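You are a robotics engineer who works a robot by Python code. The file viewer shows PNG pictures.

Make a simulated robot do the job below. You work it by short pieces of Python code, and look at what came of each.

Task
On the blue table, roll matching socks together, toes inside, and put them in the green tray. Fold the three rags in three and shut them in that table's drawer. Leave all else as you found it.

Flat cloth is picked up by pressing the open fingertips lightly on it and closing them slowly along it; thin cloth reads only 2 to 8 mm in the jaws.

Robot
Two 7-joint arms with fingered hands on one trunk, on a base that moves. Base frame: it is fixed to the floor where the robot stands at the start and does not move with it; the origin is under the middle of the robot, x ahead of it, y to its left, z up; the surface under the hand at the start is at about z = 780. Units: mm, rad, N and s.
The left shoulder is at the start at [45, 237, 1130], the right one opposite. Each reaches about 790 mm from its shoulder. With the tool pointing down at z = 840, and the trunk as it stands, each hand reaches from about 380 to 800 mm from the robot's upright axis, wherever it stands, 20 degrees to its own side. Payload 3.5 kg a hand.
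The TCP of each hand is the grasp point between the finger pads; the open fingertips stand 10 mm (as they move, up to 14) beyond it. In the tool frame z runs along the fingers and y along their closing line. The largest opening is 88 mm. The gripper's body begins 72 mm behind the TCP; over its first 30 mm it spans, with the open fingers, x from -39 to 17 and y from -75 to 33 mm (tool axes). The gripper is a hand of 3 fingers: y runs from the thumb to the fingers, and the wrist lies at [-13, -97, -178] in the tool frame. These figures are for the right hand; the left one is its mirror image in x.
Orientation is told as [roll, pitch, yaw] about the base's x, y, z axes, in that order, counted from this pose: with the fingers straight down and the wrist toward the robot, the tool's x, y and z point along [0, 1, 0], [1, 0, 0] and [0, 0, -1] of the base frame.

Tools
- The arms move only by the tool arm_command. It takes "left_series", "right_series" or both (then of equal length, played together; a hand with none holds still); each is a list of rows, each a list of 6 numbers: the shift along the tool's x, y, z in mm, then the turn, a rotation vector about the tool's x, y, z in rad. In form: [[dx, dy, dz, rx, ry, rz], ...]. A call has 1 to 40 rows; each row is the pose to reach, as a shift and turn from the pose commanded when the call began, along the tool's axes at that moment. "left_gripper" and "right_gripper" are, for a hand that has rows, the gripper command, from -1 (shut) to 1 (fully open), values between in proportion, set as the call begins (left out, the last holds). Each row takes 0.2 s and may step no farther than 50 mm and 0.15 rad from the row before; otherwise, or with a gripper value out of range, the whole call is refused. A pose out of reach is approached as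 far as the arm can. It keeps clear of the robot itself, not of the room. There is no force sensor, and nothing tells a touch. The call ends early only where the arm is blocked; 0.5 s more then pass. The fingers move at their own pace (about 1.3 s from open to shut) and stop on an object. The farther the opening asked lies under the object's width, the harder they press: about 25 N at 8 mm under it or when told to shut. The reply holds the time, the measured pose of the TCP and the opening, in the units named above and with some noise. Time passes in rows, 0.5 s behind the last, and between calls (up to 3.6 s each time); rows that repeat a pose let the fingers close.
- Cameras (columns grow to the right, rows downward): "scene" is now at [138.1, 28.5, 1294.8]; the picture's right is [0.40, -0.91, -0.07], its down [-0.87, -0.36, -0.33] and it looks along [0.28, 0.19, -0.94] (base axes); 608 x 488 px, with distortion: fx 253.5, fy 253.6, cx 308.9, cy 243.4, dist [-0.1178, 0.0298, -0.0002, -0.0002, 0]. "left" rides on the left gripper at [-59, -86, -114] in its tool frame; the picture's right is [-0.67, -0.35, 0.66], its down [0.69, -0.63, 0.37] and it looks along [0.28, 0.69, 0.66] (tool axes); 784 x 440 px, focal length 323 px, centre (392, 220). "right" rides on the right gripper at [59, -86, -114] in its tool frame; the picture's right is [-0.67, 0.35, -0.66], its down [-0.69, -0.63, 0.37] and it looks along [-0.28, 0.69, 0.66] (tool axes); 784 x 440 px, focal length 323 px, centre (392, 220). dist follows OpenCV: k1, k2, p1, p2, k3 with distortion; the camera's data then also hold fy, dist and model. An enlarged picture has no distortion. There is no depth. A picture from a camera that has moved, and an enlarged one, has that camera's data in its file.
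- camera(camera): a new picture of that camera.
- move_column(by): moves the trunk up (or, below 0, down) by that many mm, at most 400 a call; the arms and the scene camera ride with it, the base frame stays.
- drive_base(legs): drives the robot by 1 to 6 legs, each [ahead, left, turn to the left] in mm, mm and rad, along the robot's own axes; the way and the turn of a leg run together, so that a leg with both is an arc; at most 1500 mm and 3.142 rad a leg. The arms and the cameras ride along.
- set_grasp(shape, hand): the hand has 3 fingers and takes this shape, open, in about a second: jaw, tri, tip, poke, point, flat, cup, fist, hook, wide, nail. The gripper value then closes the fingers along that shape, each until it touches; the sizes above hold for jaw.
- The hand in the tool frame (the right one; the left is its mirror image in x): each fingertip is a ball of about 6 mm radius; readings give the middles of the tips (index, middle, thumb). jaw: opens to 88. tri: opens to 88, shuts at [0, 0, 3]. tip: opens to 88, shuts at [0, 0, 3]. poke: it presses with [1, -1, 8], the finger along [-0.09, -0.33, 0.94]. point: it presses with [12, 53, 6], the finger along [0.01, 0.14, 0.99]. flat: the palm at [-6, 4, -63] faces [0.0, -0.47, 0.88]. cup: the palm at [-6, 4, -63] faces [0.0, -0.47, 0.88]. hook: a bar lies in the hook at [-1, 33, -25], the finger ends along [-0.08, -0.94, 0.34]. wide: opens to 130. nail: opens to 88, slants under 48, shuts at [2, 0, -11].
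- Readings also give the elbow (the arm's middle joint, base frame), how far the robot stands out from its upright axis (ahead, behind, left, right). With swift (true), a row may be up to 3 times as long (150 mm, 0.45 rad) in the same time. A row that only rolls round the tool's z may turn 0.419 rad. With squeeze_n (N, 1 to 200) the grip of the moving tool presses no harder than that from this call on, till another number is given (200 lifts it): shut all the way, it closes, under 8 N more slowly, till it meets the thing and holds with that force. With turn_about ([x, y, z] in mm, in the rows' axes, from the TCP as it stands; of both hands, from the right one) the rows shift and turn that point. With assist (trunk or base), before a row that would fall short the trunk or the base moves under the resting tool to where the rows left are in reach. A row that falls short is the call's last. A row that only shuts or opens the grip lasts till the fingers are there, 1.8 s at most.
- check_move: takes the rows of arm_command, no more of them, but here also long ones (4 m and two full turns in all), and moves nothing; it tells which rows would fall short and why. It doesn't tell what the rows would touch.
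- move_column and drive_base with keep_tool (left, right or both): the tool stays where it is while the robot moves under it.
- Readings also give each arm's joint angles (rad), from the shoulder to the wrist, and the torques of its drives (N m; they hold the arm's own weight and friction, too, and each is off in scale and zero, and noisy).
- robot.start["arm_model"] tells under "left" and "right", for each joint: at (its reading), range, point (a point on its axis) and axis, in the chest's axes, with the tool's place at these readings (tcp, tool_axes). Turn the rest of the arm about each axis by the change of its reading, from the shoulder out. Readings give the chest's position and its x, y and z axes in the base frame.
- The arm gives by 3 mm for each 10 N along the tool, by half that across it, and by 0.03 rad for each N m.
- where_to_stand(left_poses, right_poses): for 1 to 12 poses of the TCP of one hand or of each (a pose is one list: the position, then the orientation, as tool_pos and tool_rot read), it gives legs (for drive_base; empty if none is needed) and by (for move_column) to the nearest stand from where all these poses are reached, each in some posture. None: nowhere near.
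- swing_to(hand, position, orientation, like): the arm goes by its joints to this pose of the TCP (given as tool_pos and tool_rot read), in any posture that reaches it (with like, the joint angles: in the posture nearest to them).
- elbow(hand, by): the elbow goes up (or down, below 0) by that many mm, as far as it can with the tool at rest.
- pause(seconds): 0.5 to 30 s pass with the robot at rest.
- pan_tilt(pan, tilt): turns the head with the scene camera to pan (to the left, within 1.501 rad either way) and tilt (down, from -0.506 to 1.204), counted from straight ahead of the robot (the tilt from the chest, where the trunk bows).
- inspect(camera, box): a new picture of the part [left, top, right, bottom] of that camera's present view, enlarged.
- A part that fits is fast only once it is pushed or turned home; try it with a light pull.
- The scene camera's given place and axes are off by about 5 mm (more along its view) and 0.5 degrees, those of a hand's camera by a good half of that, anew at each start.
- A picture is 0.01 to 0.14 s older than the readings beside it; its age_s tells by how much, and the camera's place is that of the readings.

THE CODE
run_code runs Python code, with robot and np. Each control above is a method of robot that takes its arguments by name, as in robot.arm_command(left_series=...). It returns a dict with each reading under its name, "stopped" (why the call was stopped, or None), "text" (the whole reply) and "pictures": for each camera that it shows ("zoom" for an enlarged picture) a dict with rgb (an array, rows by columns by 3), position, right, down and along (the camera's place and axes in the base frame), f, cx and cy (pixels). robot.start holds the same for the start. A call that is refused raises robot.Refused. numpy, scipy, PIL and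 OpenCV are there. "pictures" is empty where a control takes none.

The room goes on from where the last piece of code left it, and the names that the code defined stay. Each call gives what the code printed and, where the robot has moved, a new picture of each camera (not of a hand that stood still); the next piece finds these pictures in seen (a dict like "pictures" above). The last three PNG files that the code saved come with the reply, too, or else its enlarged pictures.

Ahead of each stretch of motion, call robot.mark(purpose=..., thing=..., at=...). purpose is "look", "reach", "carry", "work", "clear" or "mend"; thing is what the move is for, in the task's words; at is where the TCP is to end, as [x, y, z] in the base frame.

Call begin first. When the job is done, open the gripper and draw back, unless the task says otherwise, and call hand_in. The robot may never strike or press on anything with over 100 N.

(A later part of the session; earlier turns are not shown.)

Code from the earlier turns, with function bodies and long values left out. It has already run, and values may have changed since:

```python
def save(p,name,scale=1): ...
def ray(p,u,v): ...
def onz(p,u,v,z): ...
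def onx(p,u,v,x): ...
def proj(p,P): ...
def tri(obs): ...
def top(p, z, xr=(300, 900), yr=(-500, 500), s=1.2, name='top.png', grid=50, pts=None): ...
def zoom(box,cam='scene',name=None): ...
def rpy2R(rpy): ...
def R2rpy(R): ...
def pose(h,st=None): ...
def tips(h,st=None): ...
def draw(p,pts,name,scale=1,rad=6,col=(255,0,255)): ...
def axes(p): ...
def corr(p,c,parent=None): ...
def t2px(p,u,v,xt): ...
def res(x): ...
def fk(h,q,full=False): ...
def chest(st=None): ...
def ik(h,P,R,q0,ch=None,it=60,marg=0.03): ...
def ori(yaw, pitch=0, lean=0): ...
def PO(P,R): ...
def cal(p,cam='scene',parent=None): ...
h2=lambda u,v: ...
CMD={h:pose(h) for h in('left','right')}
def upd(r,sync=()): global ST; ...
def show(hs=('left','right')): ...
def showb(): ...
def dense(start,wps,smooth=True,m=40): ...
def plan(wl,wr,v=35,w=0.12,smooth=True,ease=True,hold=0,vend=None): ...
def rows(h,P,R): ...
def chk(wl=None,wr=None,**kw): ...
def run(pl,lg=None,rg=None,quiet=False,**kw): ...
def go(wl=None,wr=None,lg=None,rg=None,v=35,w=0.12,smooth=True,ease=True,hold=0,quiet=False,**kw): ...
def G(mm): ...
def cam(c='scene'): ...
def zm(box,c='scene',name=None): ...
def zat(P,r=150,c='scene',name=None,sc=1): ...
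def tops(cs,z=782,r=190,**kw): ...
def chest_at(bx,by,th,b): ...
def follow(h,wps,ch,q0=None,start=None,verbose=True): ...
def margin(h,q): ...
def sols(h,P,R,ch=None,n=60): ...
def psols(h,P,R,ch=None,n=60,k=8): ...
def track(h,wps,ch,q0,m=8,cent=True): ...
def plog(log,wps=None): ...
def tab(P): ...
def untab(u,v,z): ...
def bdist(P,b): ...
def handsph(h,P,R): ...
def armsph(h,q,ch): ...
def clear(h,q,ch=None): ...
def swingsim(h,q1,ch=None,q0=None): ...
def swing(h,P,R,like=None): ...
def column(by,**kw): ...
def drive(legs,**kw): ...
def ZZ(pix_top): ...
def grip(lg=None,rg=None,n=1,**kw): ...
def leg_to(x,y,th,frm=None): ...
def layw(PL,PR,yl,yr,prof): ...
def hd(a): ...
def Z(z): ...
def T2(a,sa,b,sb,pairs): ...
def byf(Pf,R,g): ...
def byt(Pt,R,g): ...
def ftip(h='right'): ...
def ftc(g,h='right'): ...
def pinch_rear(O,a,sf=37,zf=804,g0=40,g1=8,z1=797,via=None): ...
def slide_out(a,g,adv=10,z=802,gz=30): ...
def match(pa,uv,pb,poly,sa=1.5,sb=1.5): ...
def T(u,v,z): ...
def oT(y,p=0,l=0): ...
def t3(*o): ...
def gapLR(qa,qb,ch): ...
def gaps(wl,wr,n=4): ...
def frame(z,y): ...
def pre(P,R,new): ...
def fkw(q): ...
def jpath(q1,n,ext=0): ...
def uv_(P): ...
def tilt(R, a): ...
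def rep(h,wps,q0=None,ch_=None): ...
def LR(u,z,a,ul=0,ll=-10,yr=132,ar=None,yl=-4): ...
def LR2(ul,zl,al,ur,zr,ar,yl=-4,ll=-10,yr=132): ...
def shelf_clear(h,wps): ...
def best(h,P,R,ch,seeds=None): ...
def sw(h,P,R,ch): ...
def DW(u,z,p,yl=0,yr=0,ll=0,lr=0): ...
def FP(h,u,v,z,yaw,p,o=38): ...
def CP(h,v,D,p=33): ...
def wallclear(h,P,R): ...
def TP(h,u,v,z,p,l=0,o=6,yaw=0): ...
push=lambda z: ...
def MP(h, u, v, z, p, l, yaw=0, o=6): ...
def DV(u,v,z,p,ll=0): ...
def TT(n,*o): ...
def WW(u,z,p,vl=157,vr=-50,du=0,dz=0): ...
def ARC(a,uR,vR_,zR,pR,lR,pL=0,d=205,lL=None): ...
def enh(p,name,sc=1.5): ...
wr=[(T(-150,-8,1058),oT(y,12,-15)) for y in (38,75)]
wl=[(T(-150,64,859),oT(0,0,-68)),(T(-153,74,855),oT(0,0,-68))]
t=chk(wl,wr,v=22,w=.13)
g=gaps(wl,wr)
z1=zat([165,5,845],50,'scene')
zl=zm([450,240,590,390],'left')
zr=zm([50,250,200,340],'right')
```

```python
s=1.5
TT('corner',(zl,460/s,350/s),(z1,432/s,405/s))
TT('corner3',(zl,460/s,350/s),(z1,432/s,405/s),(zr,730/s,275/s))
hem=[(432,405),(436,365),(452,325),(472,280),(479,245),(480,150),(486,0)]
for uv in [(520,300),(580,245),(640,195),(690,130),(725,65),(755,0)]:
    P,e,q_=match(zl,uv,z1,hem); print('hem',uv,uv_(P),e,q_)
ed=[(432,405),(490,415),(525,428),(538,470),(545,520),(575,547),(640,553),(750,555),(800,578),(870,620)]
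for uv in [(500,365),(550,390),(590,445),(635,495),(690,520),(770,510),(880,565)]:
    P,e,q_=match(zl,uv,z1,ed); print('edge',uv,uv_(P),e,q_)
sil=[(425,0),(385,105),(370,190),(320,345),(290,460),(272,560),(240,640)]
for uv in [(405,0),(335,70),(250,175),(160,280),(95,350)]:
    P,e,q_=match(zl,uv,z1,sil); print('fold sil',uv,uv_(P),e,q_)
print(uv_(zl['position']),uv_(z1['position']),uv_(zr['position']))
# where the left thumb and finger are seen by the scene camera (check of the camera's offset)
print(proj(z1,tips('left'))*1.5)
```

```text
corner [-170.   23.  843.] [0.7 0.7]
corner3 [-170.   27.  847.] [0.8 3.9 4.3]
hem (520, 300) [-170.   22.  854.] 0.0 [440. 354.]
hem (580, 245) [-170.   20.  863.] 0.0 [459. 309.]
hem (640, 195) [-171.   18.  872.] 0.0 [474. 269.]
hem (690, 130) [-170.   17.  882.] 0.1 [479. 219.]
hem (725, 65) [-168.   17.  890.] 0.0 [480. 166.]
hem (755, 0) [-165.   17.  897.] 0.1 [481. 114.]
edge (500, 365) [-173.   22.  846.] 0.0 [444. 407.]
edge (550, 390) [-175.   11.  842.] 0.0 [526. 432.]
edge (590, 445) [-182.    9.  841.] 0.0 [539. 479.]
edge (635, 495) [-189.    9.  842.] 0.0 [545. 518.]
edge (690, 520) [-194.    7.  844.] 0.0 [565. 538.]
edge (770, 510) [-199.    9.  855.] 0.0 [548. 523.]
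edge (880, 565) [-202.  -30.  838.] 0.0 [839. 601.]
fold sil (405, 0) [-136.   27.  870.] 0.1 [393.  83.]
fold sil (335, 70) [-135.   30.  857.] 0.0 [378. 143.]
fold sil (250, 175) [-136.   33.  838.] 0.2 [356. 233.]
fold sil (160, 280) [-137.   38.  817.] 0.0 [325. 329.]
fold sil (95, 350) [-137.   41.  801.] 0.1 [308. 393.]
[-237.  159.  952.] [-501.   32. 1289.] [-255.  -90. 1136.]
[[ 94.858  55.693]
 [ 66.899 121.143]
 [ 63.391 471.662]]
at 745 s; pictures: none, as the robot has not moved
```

```python
Rg=oT(0,18,-78); Hm=T(-170,20,863)
def HG(d,y=-3,H=None): return ((Hm if H is None else H)+Rg@np.array([0,y,d]),Rg)
wl=[(T(-172,62,859),oT(0,11,-74)),HG(-19)]
rep('left',wl+[HG(8)])
t=chk(wl,None,v=10,w=.08)
if 'short' not in t:
    robot.mark(purpose='mend',thing='white rag',at=[float(x) for x in HG(6)[0]])
    go(wl,None,lg=G(18),v=10,w=.08)
    z1=zat([165,10,855],50,'scene'); enh(z1,'z1.png')
    zl=zm([370,210,530,370],'left'); enh(zl,'zl.png')
    print([uv_(t_).tolist() for t_ in tips('left')]); print(proj(zl,tips('left'))*1.5, proj(zl,Hm)*1.5)
```

```text
left [-172.   62.  859.] e 0.0 0.0 margin 0.46 q [ 0.48  0.7  -0.65  2.05  0.21 -0.53  2.14] wrist [ 22. 195. 890.] elbow [-162.  414.  860.]
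left [-179.   37.  867.] e 0.1 0.0 margin 0.23 q [ 0.58  0.7  -0.86  2.08 -0.27 -0.74  2.77] wrist [ -1. 154. 883.] elbow [-137.  407.  868.]
left [-170.   12.  861.] e 0.1 0.0 margin 0.03 q [ 0.72  0.7  -1.01  2.01 -0.32 -0.84  2.97] wrist [  9. 129. 878.] elbow [-100.  395.  884.]
7 rows: every row is in reach
left fingertips at the last pose, as now bent (base frame): [[186.0, 29.0, 873.0], [185.0, 33.0, 860.0], [120.0, 8.0, 864.0]]
left [152.8  22.1 867. ] rpy [-79.  -3.  20.] err [ 0.1 -0.2  0.4] [-0.004  0.002  0.001] gap 19.8 elbow [-234.0, 297.0, 791.0] q [ 0.24  0.22 -0.41  2.08  0.34 -0.64  1.61]
[[-163.0, 38.0, 872.0], [-164.0, 40.0, 857.0], [-193.0, 30.0, 866.0]]
[[402.776 179.6  ]
 [325.885 263.752]
 [480.89  413.865]] [494.365 316.849]
at 747 s; pictures: scene, left, z1.png, zl.png
```

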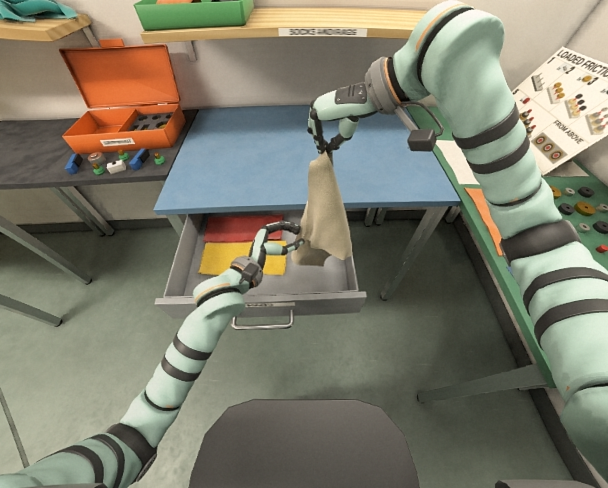

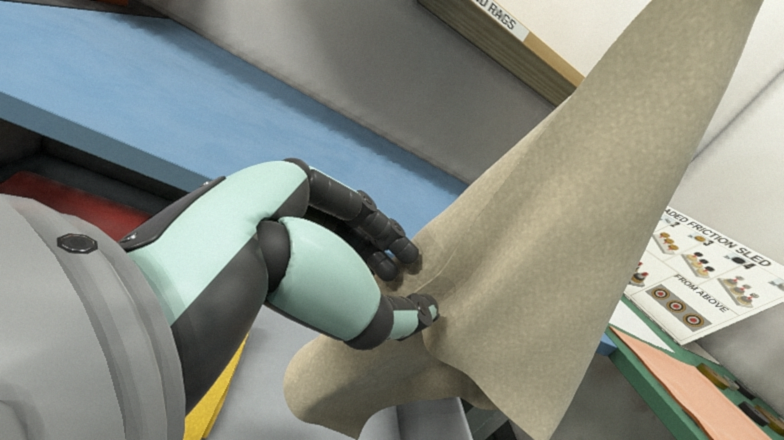

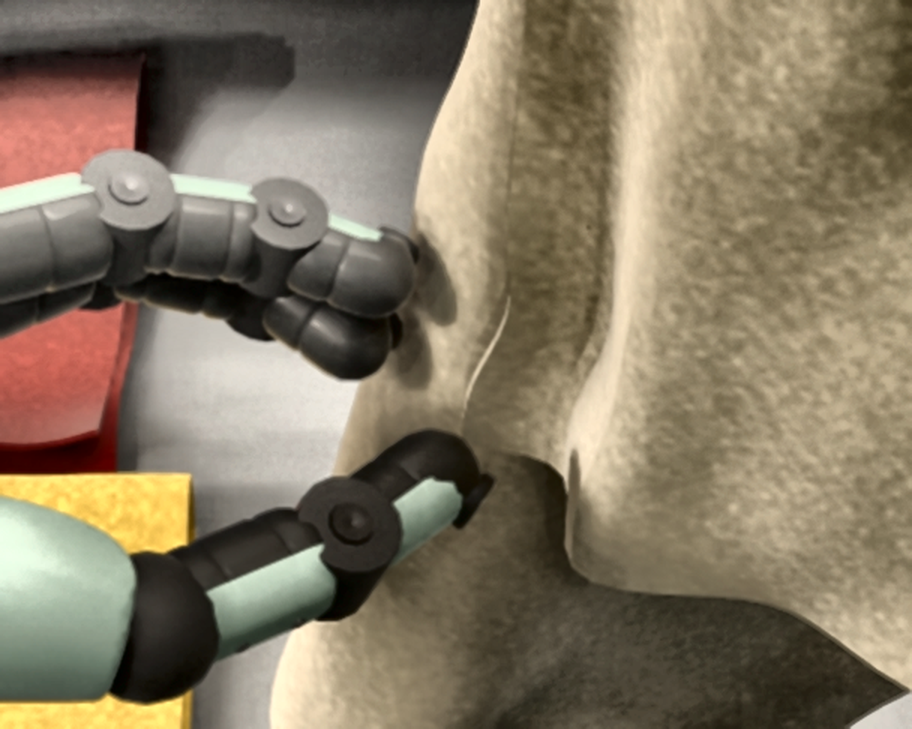

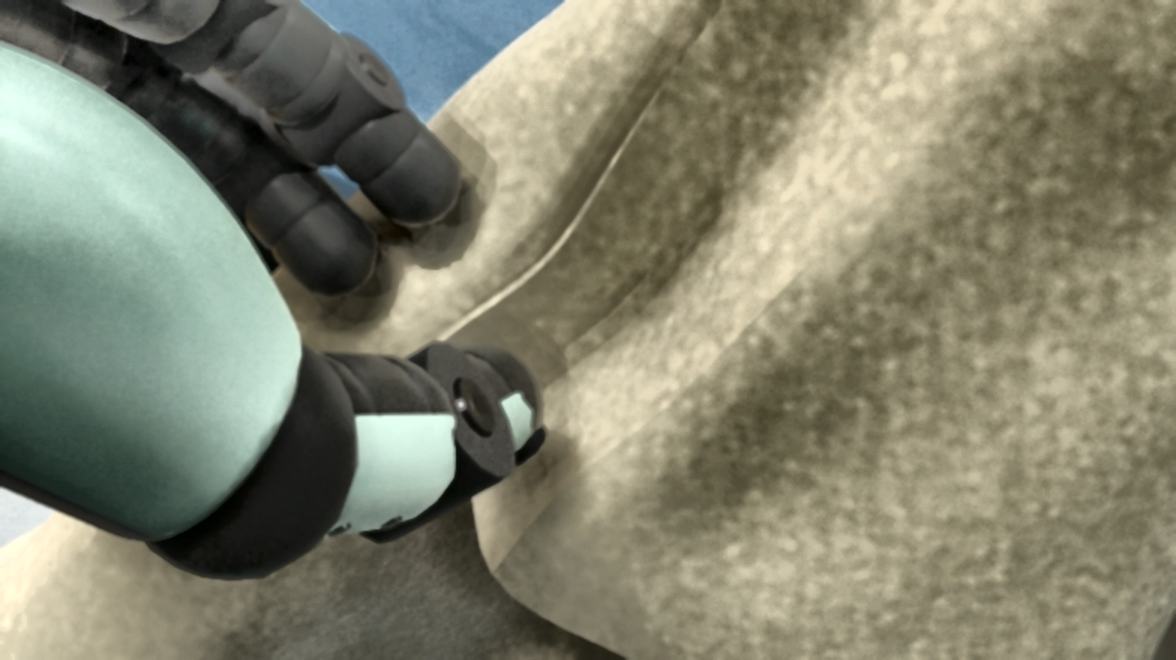

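```python
wl=[(T(-174,27,865),oT(0,9,-78)),(T(-171,15,863),oT(0,0,-78))]
t=chk(wl,None,v=5,w=.06)
if 'short' not in t:
    robot.mark(purpose='mend',thing='white rag',at=[float(x) for x in wl[-1][0]])
    go(wl,None,lg=G(14),v=5,w=.06)
    z1=zat([165,5,855],50,'scene'); enh(z1,'z1.png')
    zl=zm([370,210,530,370],'left'); enh(zl,'zl.png')
    print([uv_(t_).tolist() for t_ in tips('left')])
```

```text
7 rows: every row is in reach
left fingertips at the last pose, as now bent (base frame): [[176.0, -2.0, 868.0], [176.0, 1.0, 854.0], [145.0, -2.0, 863.0]]
left [160.4   0.6 863.8] rpy [-78.   0.   3.] err [-1.1 -0.3  0.8] [ 0.     0.002 -0.   ] gap 13.5 elbow [-145.0, 376.0, 843.0] q [ 0.53  0.56 -0.6   1.93  0.78 -0.48  1.56]
[[-160.0, 10.0, 868.0], [-159.0, 14.0, 855.0], [-186.0, 13.0, 863.0]]
at 750 s; pictures: scene, left, z1.png, zl.png
```

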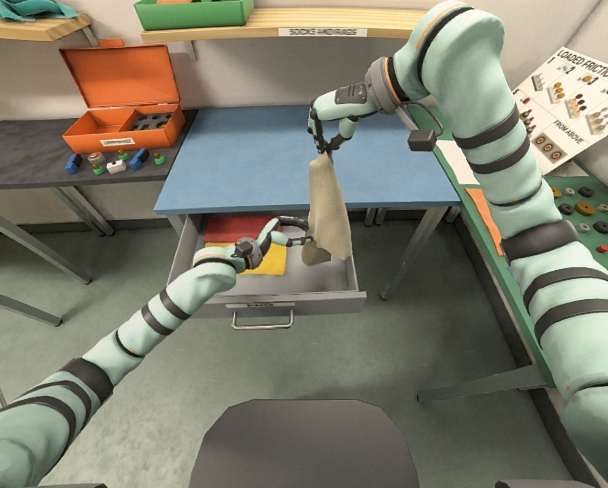

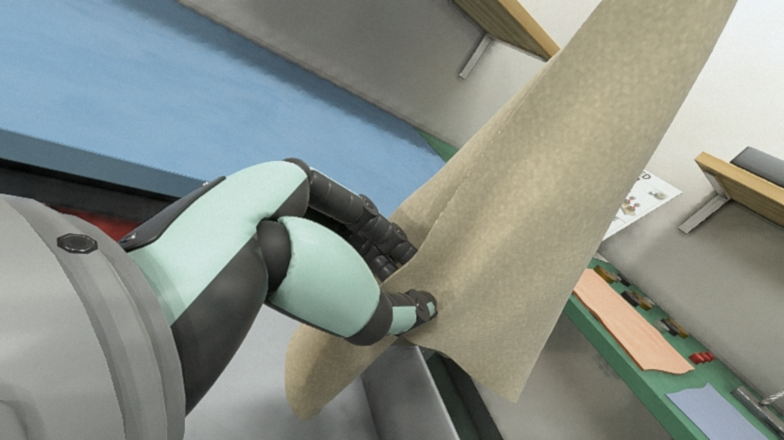

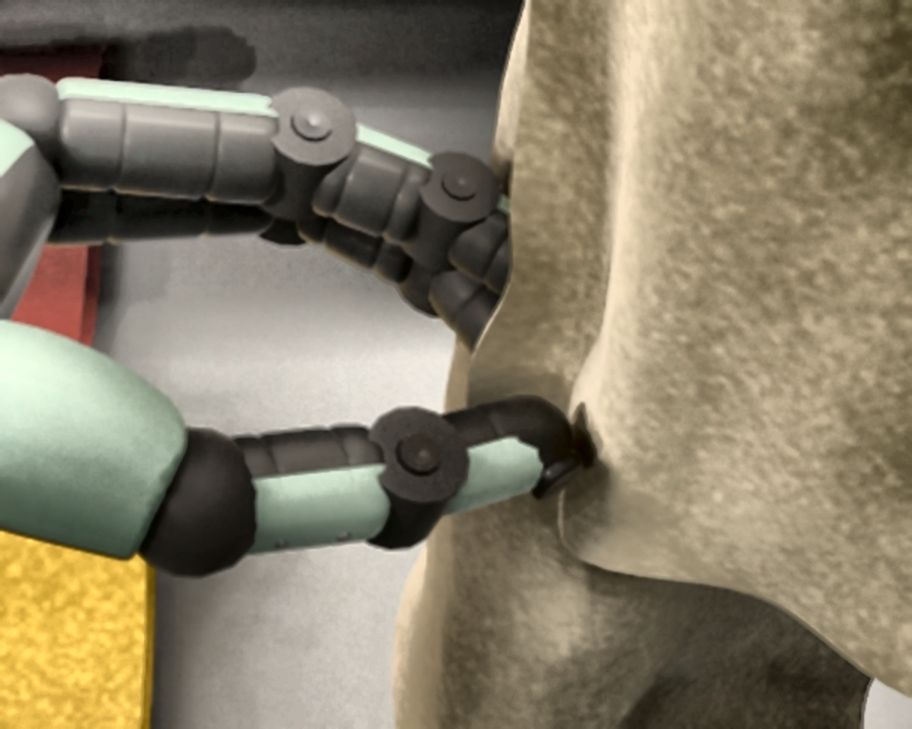

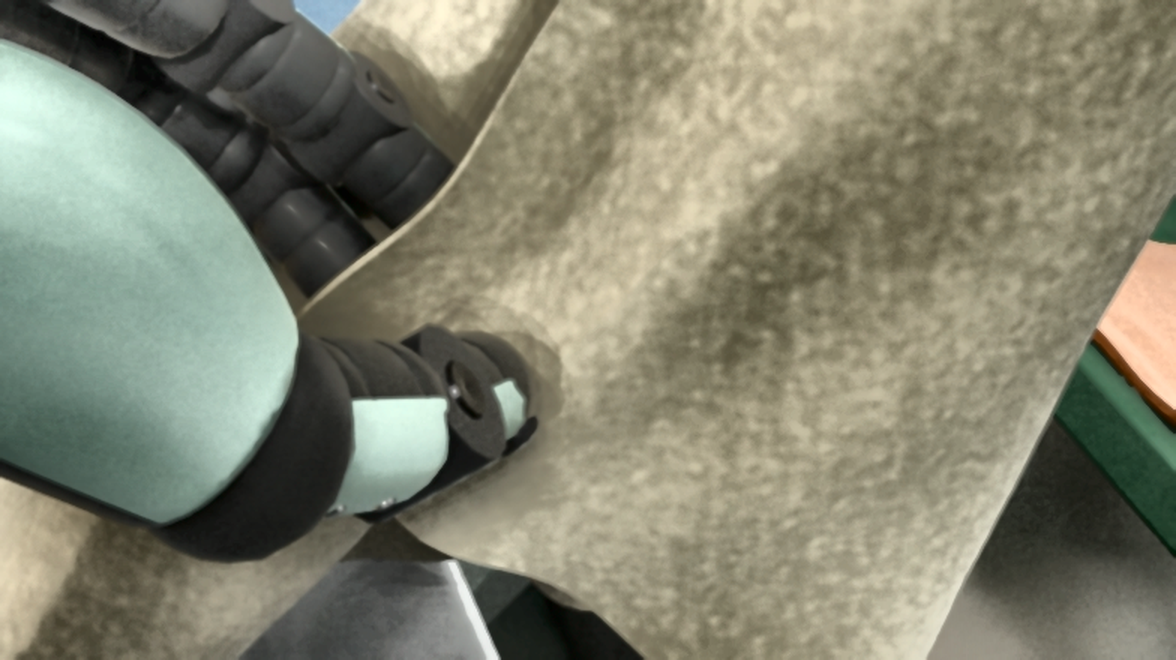

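```python
robot.mark(purpose='mend',thing='white rag',at=[float(x) for x in CMD['left'][0]])
grip(lg=-1,squeeze_n=18)
print([uv_(t_).tolist() for t_ in tips('left')])
zl=zm([370,210,530,370],'left'); enh(zl,'zl.png')
z2=zat(CMD['right'][0]-[0,0,20],42,'scene'); enh(z2,'z2.png')
zr=zm([280,215,440,360],'right'); enh(zr,'zr.png')
```

```text
left [160.5   0.7 863.7] rpy [-78.   0.   3.] err [-1.  -0.2  0.7] [ 0.     0.002 -0.   ] gap 0.0 elbow [-145.0, 376.0, 844.0] q [ 0.53  0.56 -0.6   1.93  0.78 -0.48  1.56]
dt 1.0
[[-168.0, 11.0, 868.0], [-166.0, 12.0, 854.0], [-180.0, 13.0, 863.0]]
at 752 s; pictures: scene, left, zl.png, z2.png, zr.png
```

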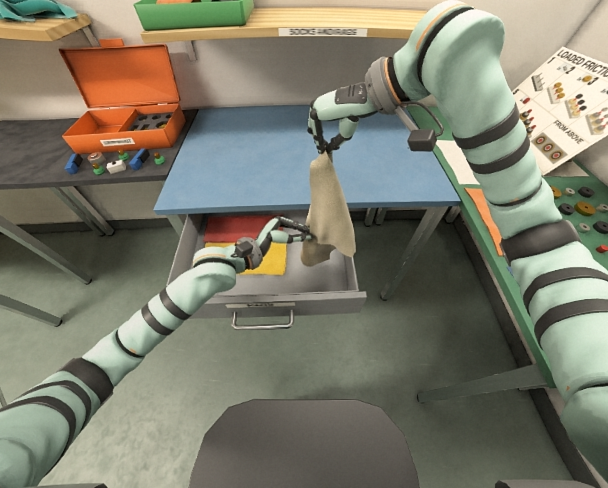

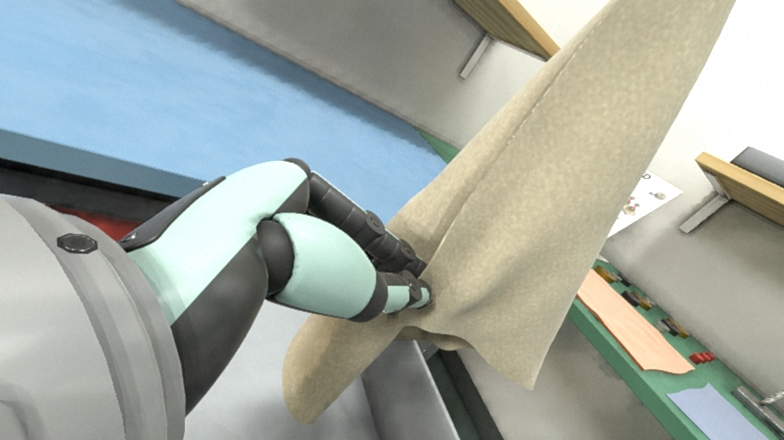

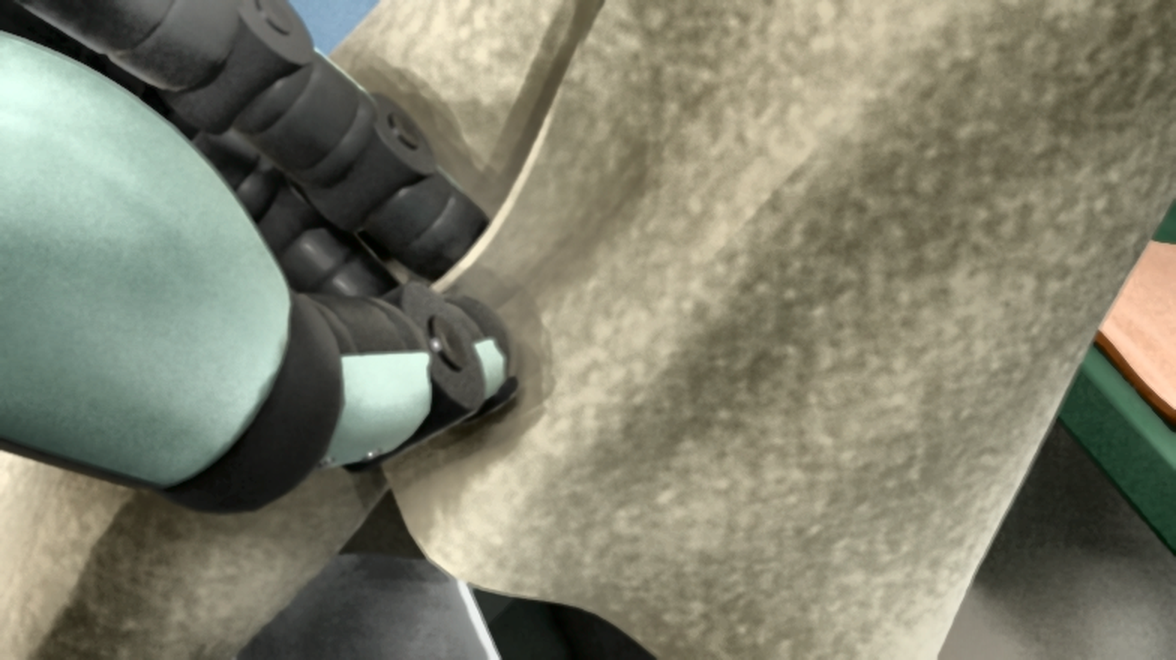

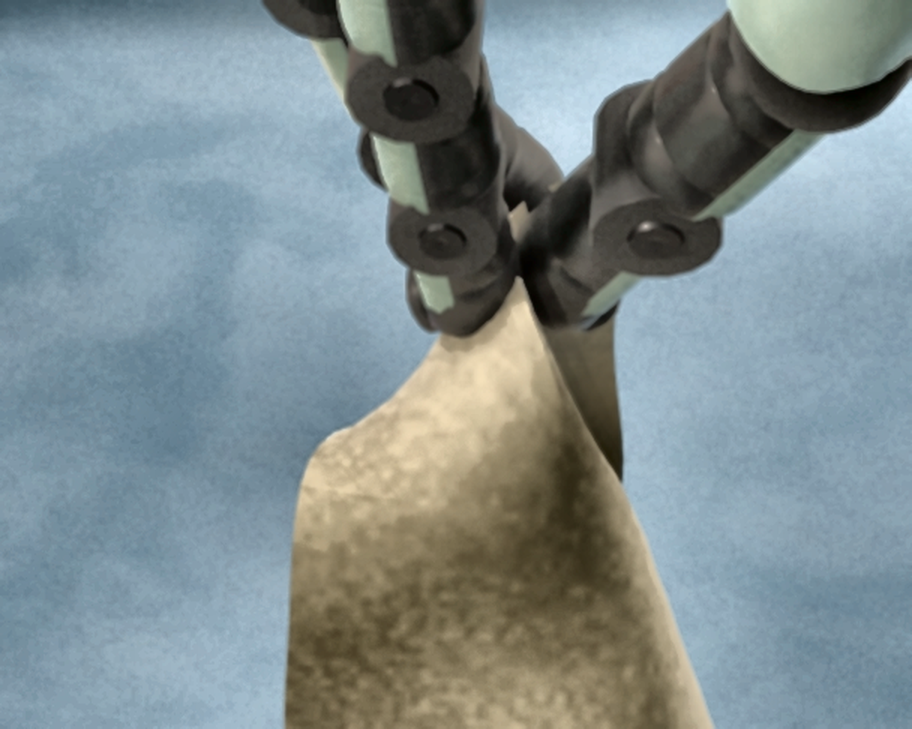

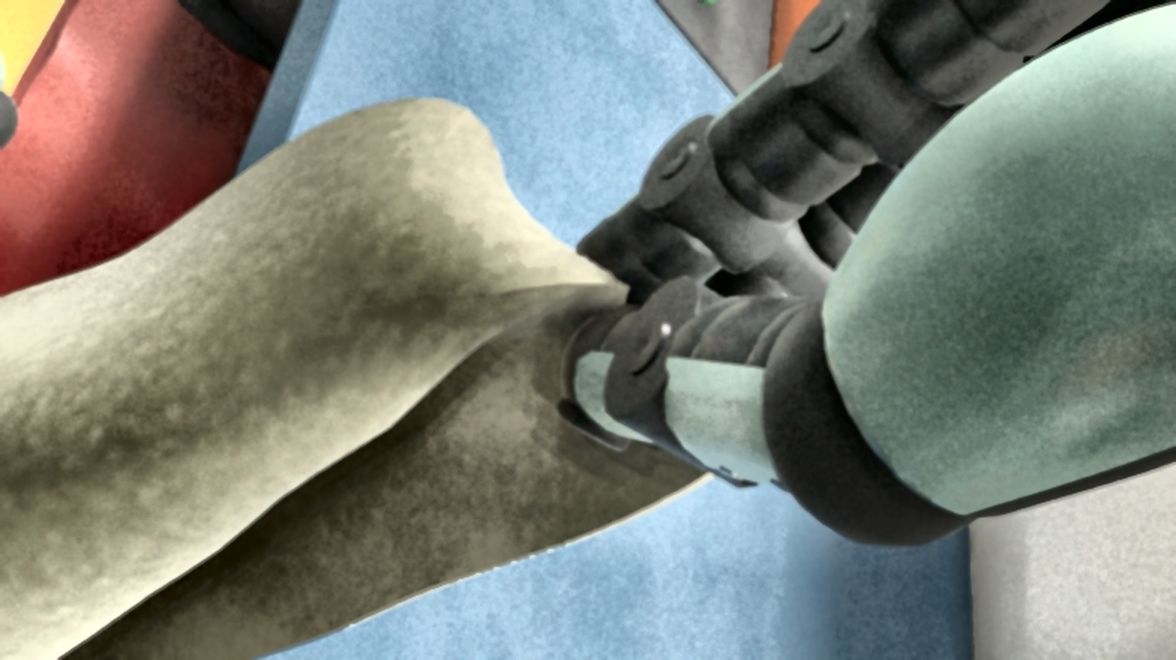

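```python
def ARC2(a,uR,vR_,zR,yR,lR,pL,lL,d,du):
    r=np.radians(a)
    return (T(uR+du,vR_+d*np.cos(r),zR-d*np.sin(r)),oT(0,pL,lL)),(T(uR,vR_,zR),oT(yR,11,lR))
S_=[ARC2(68,-152,-12,1052,58,-13,1,-64,197,-16),ARC2(46,-158,-24,1036,36,-9,4,-44,200,-9),ARC2(24,-166,-38,1014,16,-4,7,-22,203,-3),ARC2(-2,-175,-50,990,0,0,10,0,206,0)]
wl=[s[0] for s in S_]; wr=[s[1] for s in S_]
t=chk(wl,wr,v=24,w=.11); g=gaps(wl,wr); print(g)
if 'short' not in t and min(g[0])>5:
    robot.mark(purpose='mend',thing='white rag',at=[float(x) for x in wl[-1][0]])
    go(wl,wr,v=24,w=.11)
```

```text
15 rows: every row is in reach
left fingertips at the last pose, as now bent (base frame): [[154.0, 137.0, 994.0], [152.0, 150.0, 994.0], [144.0, 141.0, 993.0]]
right fingertips at the last pose, as now bent (base frame): [[160.0, -59.0, 988.0], [159.0, -72.0, 987.0], [152.0, -64.0, 986.0]]
([164, 164, 162, 160, 159, 138, 116, 90, 65, 44, 37], [197, 197, 198, 199, 200, 202, 203, 203, 202, 204, 206])
left [150.5 142.  996.7] rpy [  0. -10.   3.] err [-0.4  0.5 -0.5] [ 0.    -0.003 -0.003] gap 0.0 elbow [-15.0, 425.0, 1086.0] q [ 1.41  1.03 -0.84  2.29  1.61 -2.18  2.17]
right [160.4 -63.7 991.1] rpy [ -0. -11.   3.] err [-0.1  0.5  1.1] [-0.002  0.002  0.001] gap 0.0 elbow [19.0, -354.0, 1057.0] q [ 1.42  0.8  -0.85  2.19  1.54 -2.27  2.16]
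at 757 s; pictures: scene, right, left
```

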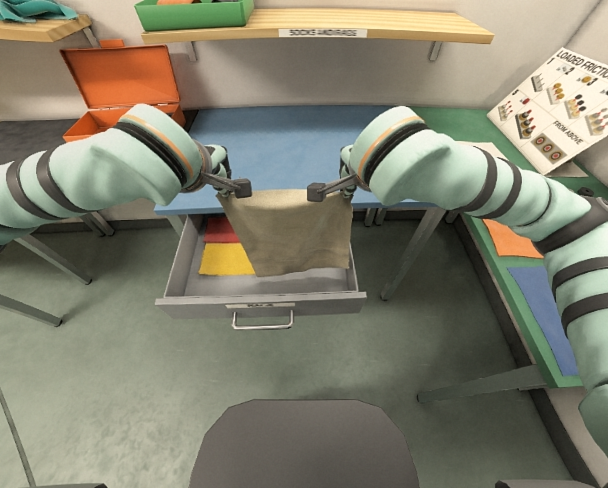

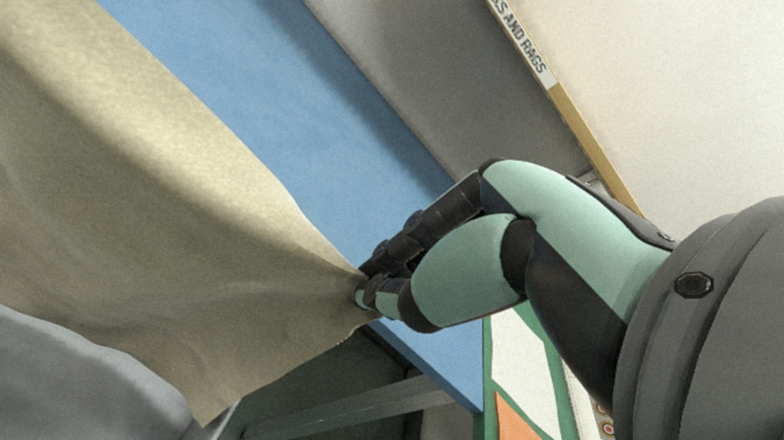

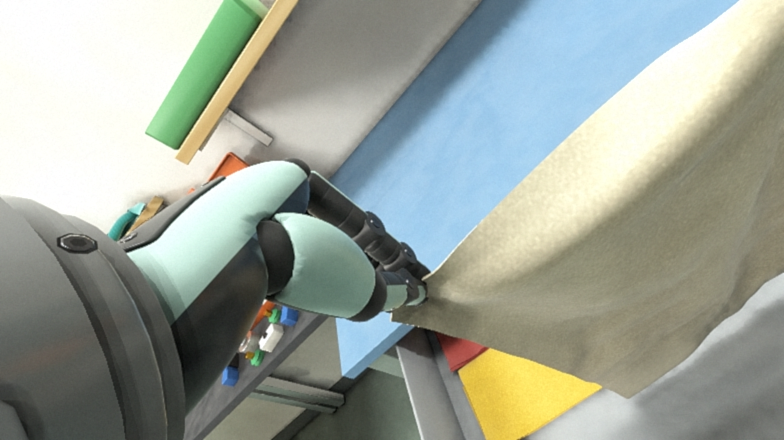

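```python
z1=zat([160,40,830],190,'scene','z1.png',1.5)
zl=zm([380,160,784,440],'left'); save(zl,'zl.png',1.5)
zr=zm([0,160,404,440],'right'); save(zr,'zr.png',1.5)
```

```text
at 758 s; pictures: z1.png, zl.png, zr.png
```

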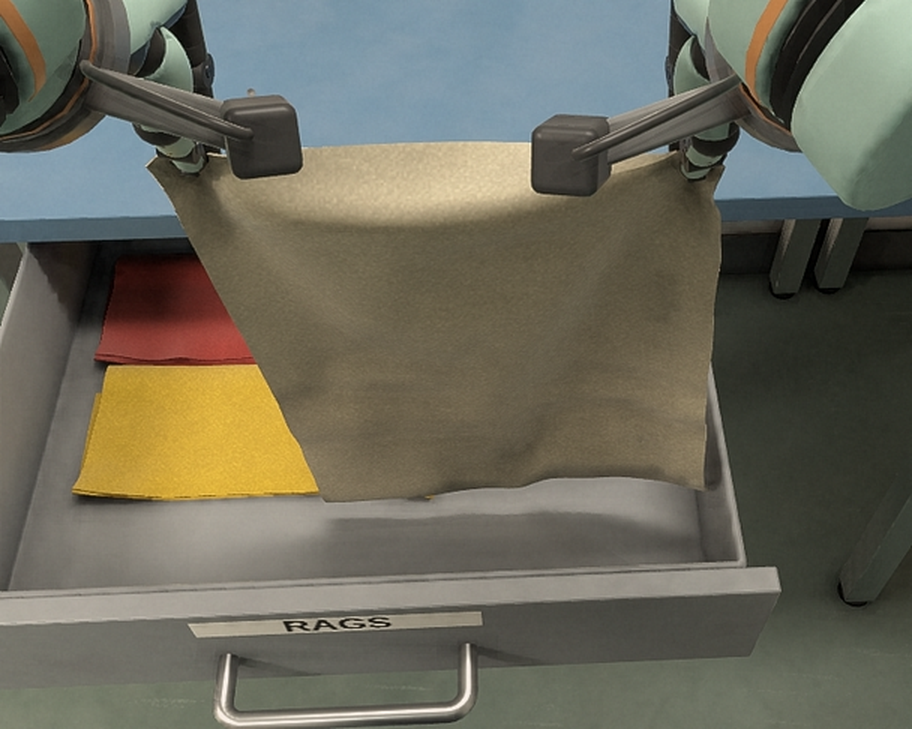

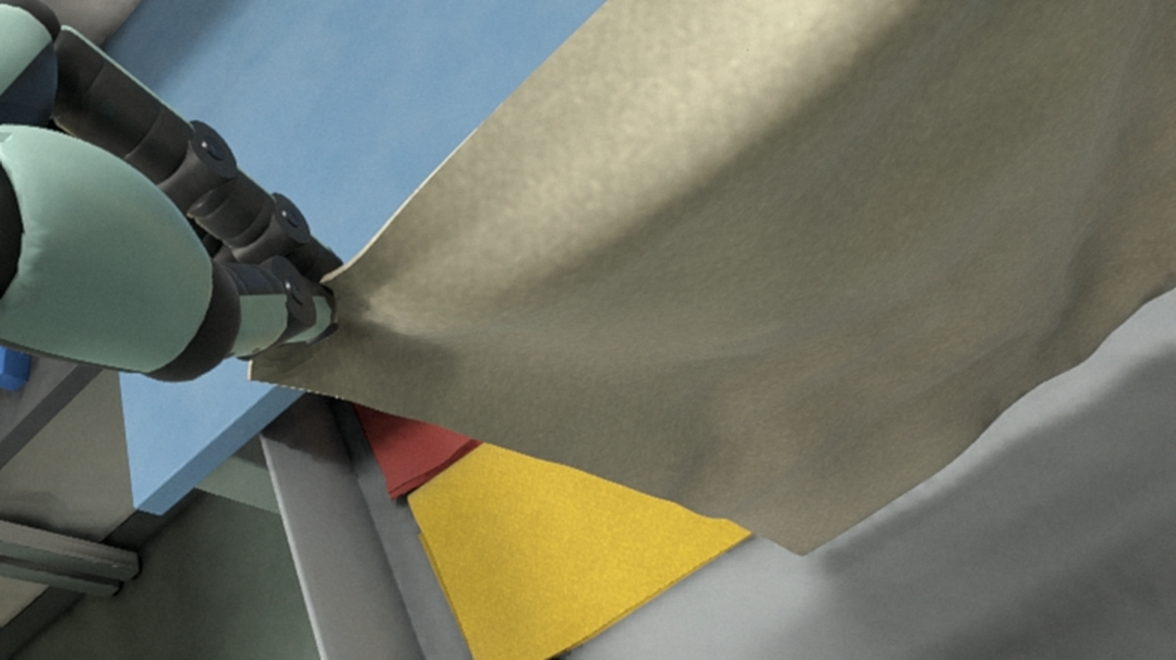

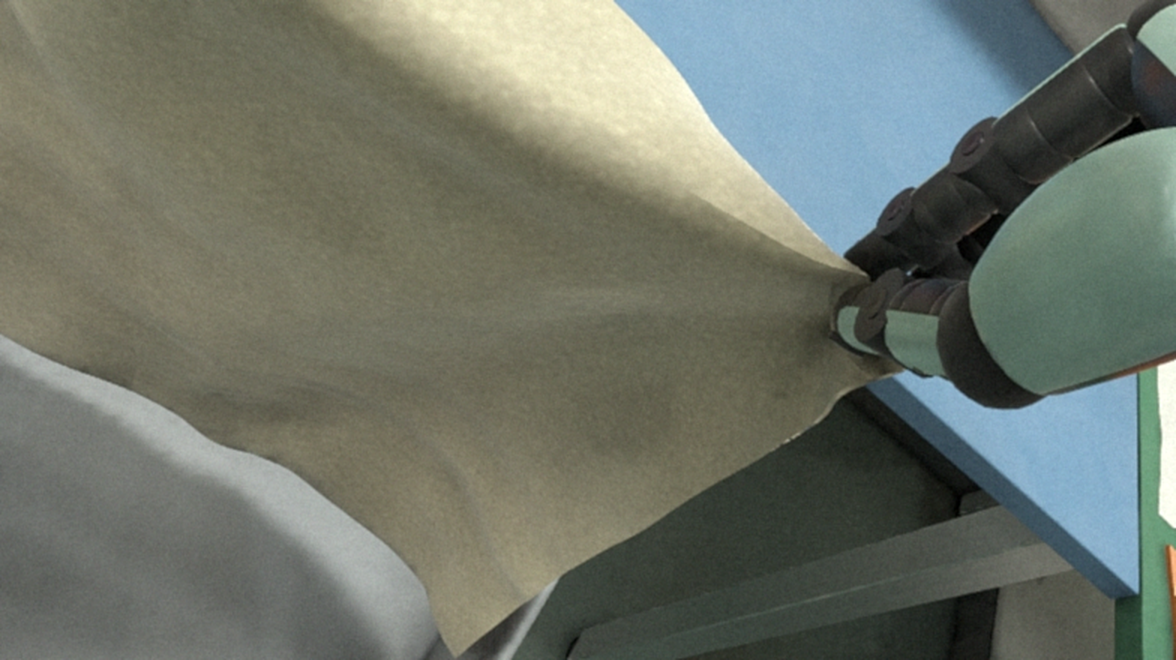

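```python
s=1.5
BL=TT('bottom-left',(z1,325/s,501/s),(zl,805/s,555/s))
BR=TT('bottom-right',(z1,704/s,489/s),(zr,455/s,657/s))
TL=TT('top-left',(z1,147/s,166/s),(zl,250/s,378/s))
TR=TT('top-right',(z1,725/s,166/s),(zr,903/s,372/s))
print('left edge',np.linalg.norm(TL-BL),'right edge',np.linalg.norm(TR-BR),'bottom',np.linalg.norm(BL-BR),'top',np.linalg.norm(TL-TR))
for h in ('left','right'): print([uv_(t_).tolist() for t_ in tips(h)])
q=zm([300,290,420,370],'right'); enh(q,'q.png')
q2=zat(CMD['right'][0]-[0,0,15],40,'scene'); enh(q2,'q2.png')
q3=zm([600,0,784,140],'left'); enh(q3,'q3.png')
```

```text
bottom-left [-175.  151.  693.] [1.1 1.1]
bottom-right [-194.  -88.  724.] [0.4 0.4]
top-left [-189.  170.  999.] [0.4 0.4]
top-right [-183.  -63.  984.] [0.1 0.1]
left edge 307.1395285533922 right edge 261.2091499163075 bottom 241.47730742245741 top 233.97927258626993
[[-176.0, 151.0, 995.0], [-172.0, 165.0, 992.0], [-180.0, 158.0, 993.0]]
[[-174.0, -45.0, 989.0], [-176.0, -57.0, 987.0], [-183.0, -49.0, 986.0]]
at 758 s; pictures: q.png, q2.png, q3.png
```

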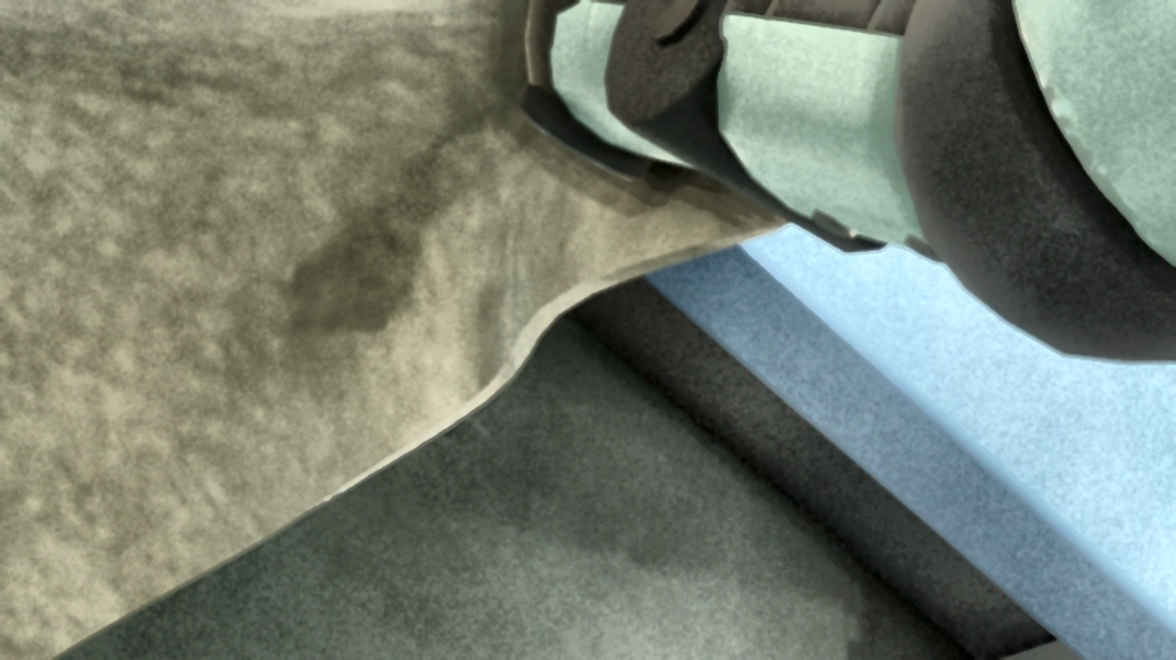

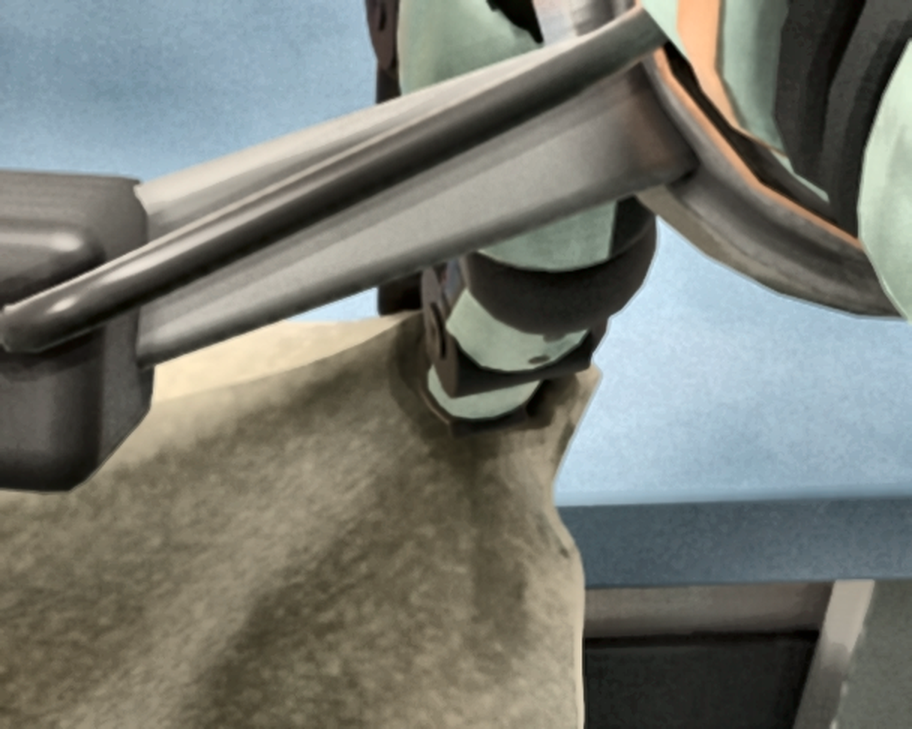

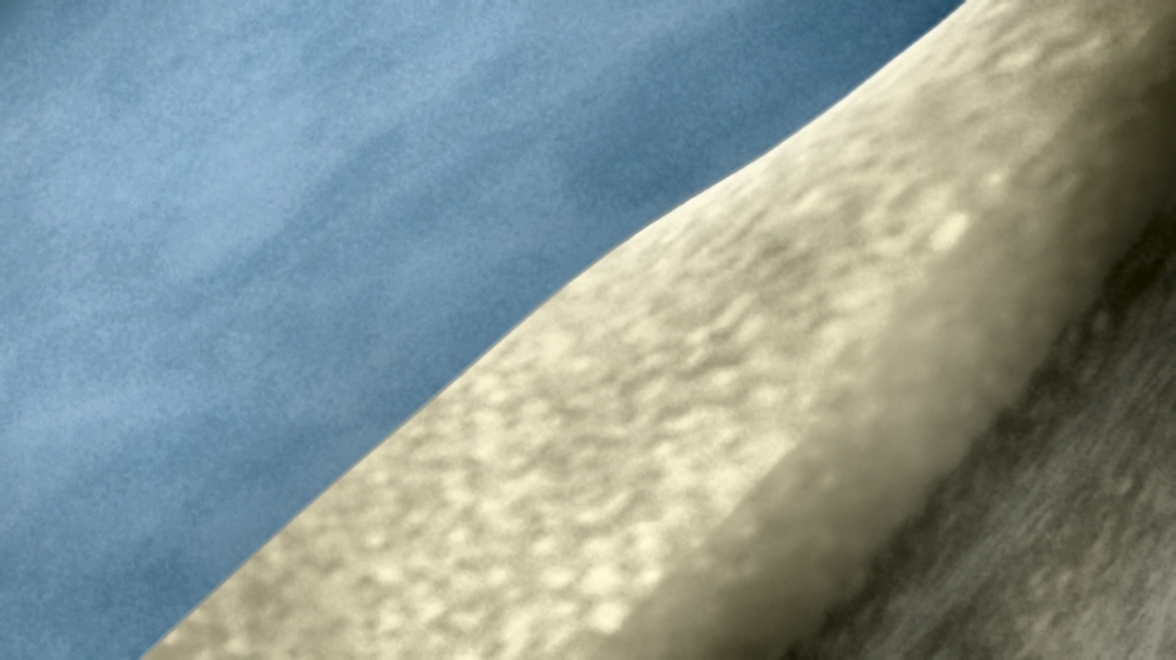

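```python
def ARC3(a,uL,vL_,zL,yL,lL,pR,lR,d,du):
    r=np.radians(a)
    return (T(uL,vL_,zL),oT(yL,11,lL)),(T(uL+du,vL_-d*np.cos(r),zL-d*np.sin(r)),oT(0,pR,lR))
S_=[ARC3(19,-169,140,1020,-12,3,8,18,205,-2),ARC3(37,-162,116,1042,-30,7,6,36,205,-5),ARC3(55,-155,86,1061,-52,11,3,54,204,-10),ARC3(74,-150,55,1075,-72,15,0,72,204,-15)]
wl=[s[0] for s in S_]; wr=[s[1] for s in S_]
rep('left',wl); rep('right',wr)
t=chk(wl,wr,v=24,w=.11); g=gaps(wl,wr); print(g)
if 'short' not in t and min(g[0])>5:
    robot.mark(purpose='mend',thing='white rag',at=[float(x) for x in wr[-1][0]])
    go(wl,wr,v=24,w=.11)
    print(np.linalg.norm(tips('left')[0]-tips('left')[2]))
    z1=zat([180,20,880],170,'scene','z1.png',1.5)
```

```text
left [-169.  140. 1020.] e 0.0 0.0 margin 0.28 q [ 1.43  1.03 -0.8   2.24  1.56 -2.    1.84] wrist [  31.  151. 1176.] elbow [ -13.  423. 1094.]
left [-162.  116. 1042.] e 0.1 0.001 margin 0.36 q [ 1.43  1.   -0.72  2.16  1.57 -1.8   1.38] wrist [  48.  156. 1198.] elbow [  -8.  416. 1091.]
left [-155.   86. 1061.] e 0.0 0.0 margin 0.49 q [ 1.42  0.92 -0.63  2.02  1.66 -1.63  0.85] wrist [  77.  159. 1217.] elbow [   1.  401. 1081.]
left [-150.   55. 1075.] e 0.1 0.001 margin 0.64 q [ 1.43  0.82 -0.58  1.87  1.81 -1.56  0.38] wrist [ 109.  153. 1229.] elbow [  15.  375. 1073.]
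right [-171.  -54.  953.] e 0.0 0.0 margin 0.31 q [ 1.14  0.86 -0.71  2.2   1.27 -1.81  1.96] wrist [  47. -136. 1104.] elbow [ -19. -396. 1001.]
right [-167.  -48.  919.] e 0.0 0.0 margin 0.34 q [ 0.92  0.91 -0.66  2.17  1.07 -1.32  1.84] wrist [  59. -175. 1046.] elbow [ -61. -423.  964.]
right [-165.  -31.  894.] e 0.0 0.0 margin 0.44 q [ 0.86  0.97 -0.78  2.07  0.9  -0.76  1.82] wrist [  71. -197.  985.] elbow [ -81. -440.  961.]
right [-165.   -1.  879.] e 0.2 0.001 margin 0.58 q [ 0.83  0.91 -0.91  1.93  0.67 -0.29  1.89] wrist [  79. -193.  922.] elbow [ -83. -429.  943.]
14 rows: every row is in reach
left fingertips at the last pose, as now bent (base frame): [[176.0, 41.0, 1072.0], [189.0, 42.0, 1073.0], [180.0, 47.0, 1072.0]]
right fingertips at the last pose, as now bent (base frame): [[168.0, -10.0, 883.0], [166.0, -14.0, 871.0], [159.0, -12.0, 879.0]]
([48, 69, 92, 118, 142, 161, 163, 165, 168, 171, 172], [205, 205, 205, 205, 205, 205, 205, 204, 204, 204, 205])
left [ 179.5   42.  1074.7] rpy [ 16. -11. -72.] err [-1.1  0.1 -0.3] [ 0.    -0.006 -0.001] gap 0.0 elbow [20.0, 359.0, 1049.0] q [ 1.38  0.73 -0.46  1.89  1.8  -1.71  0.43]
right [168.2 -15.2 880. ] rpy [72. -0.  3.] err [-0.  -0.2  1.1] [ 0.003 -0.002  0.002] gap 0.0 elbow [-132.0, -378.0, 857.0] q [ 0.56  0.61 -0.48  1.94  1.18 -0.67  1.28]
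7.378346698278695
at 762 s; pictures: scene, right, left, z1.png
```

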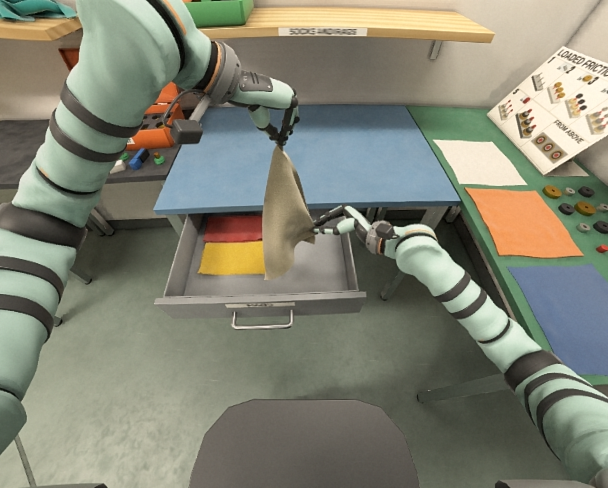

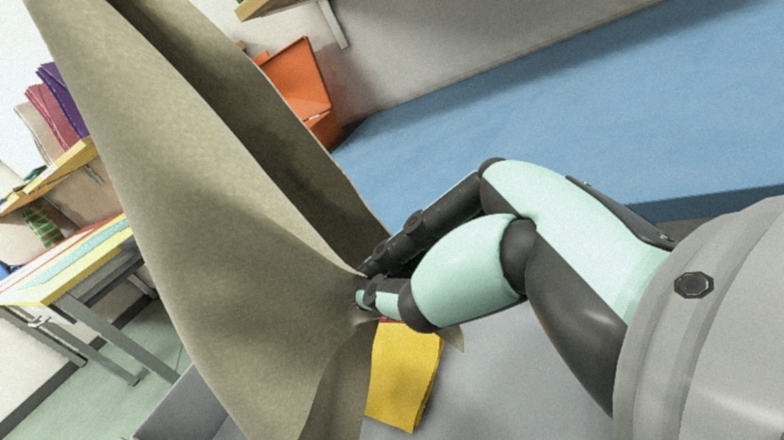

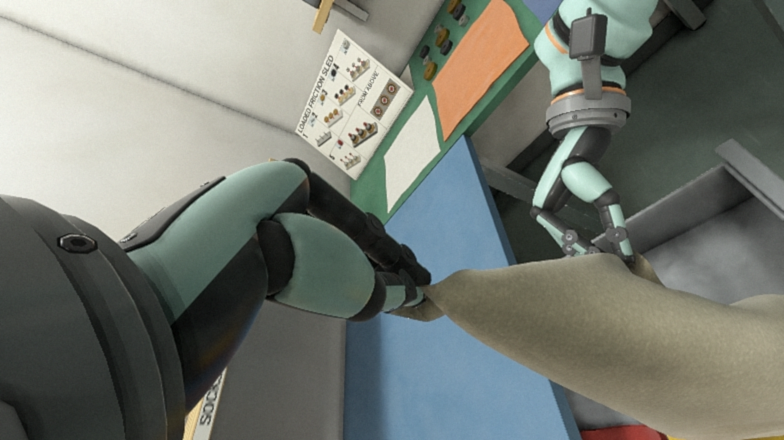

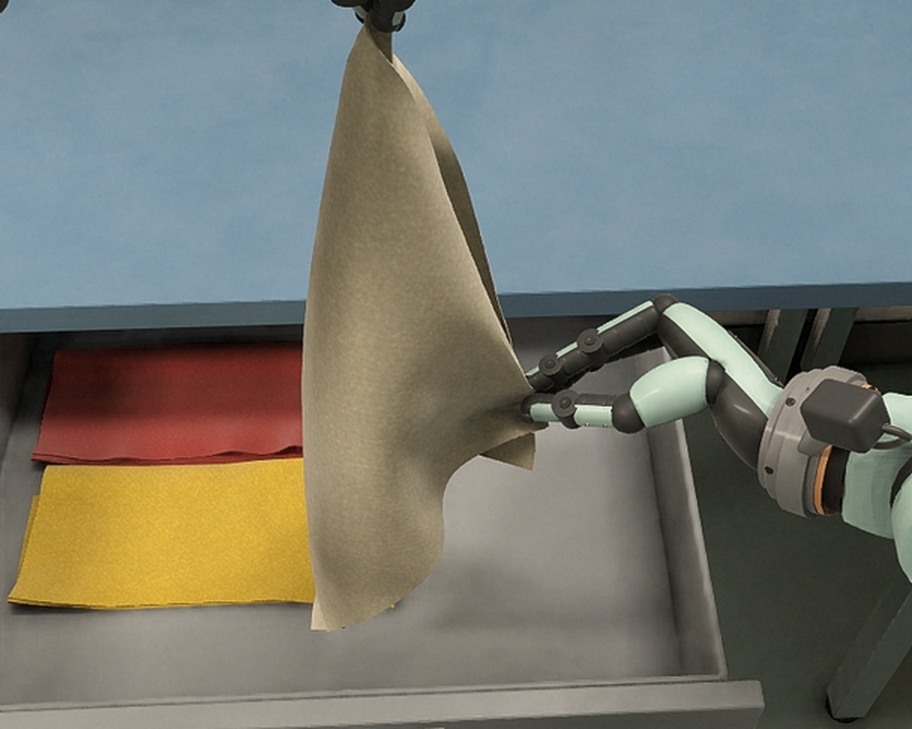

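```python
robot.mark(purpose='mend',thing='white rag',at=[float(x) for x in CMD['right'][0]])
go(None,[(T(-172,-3,866),oT(0,0,76))],rg=G(40),v=2.5,w=.02,ease=False)
```

```text
right [160.6 -16.8 867.3] rpy [76. -0.  3.] err [-0.7  0.3  1.3] [ 0.004 -0.002 -0.   ] gap 40.3 elbow [-148.0, -378.0, 849.0] q [ 0.51  0.6  -0.48  1.92  1.25 -0.56  1.14]
at 764 s; pictures: scene, right
```

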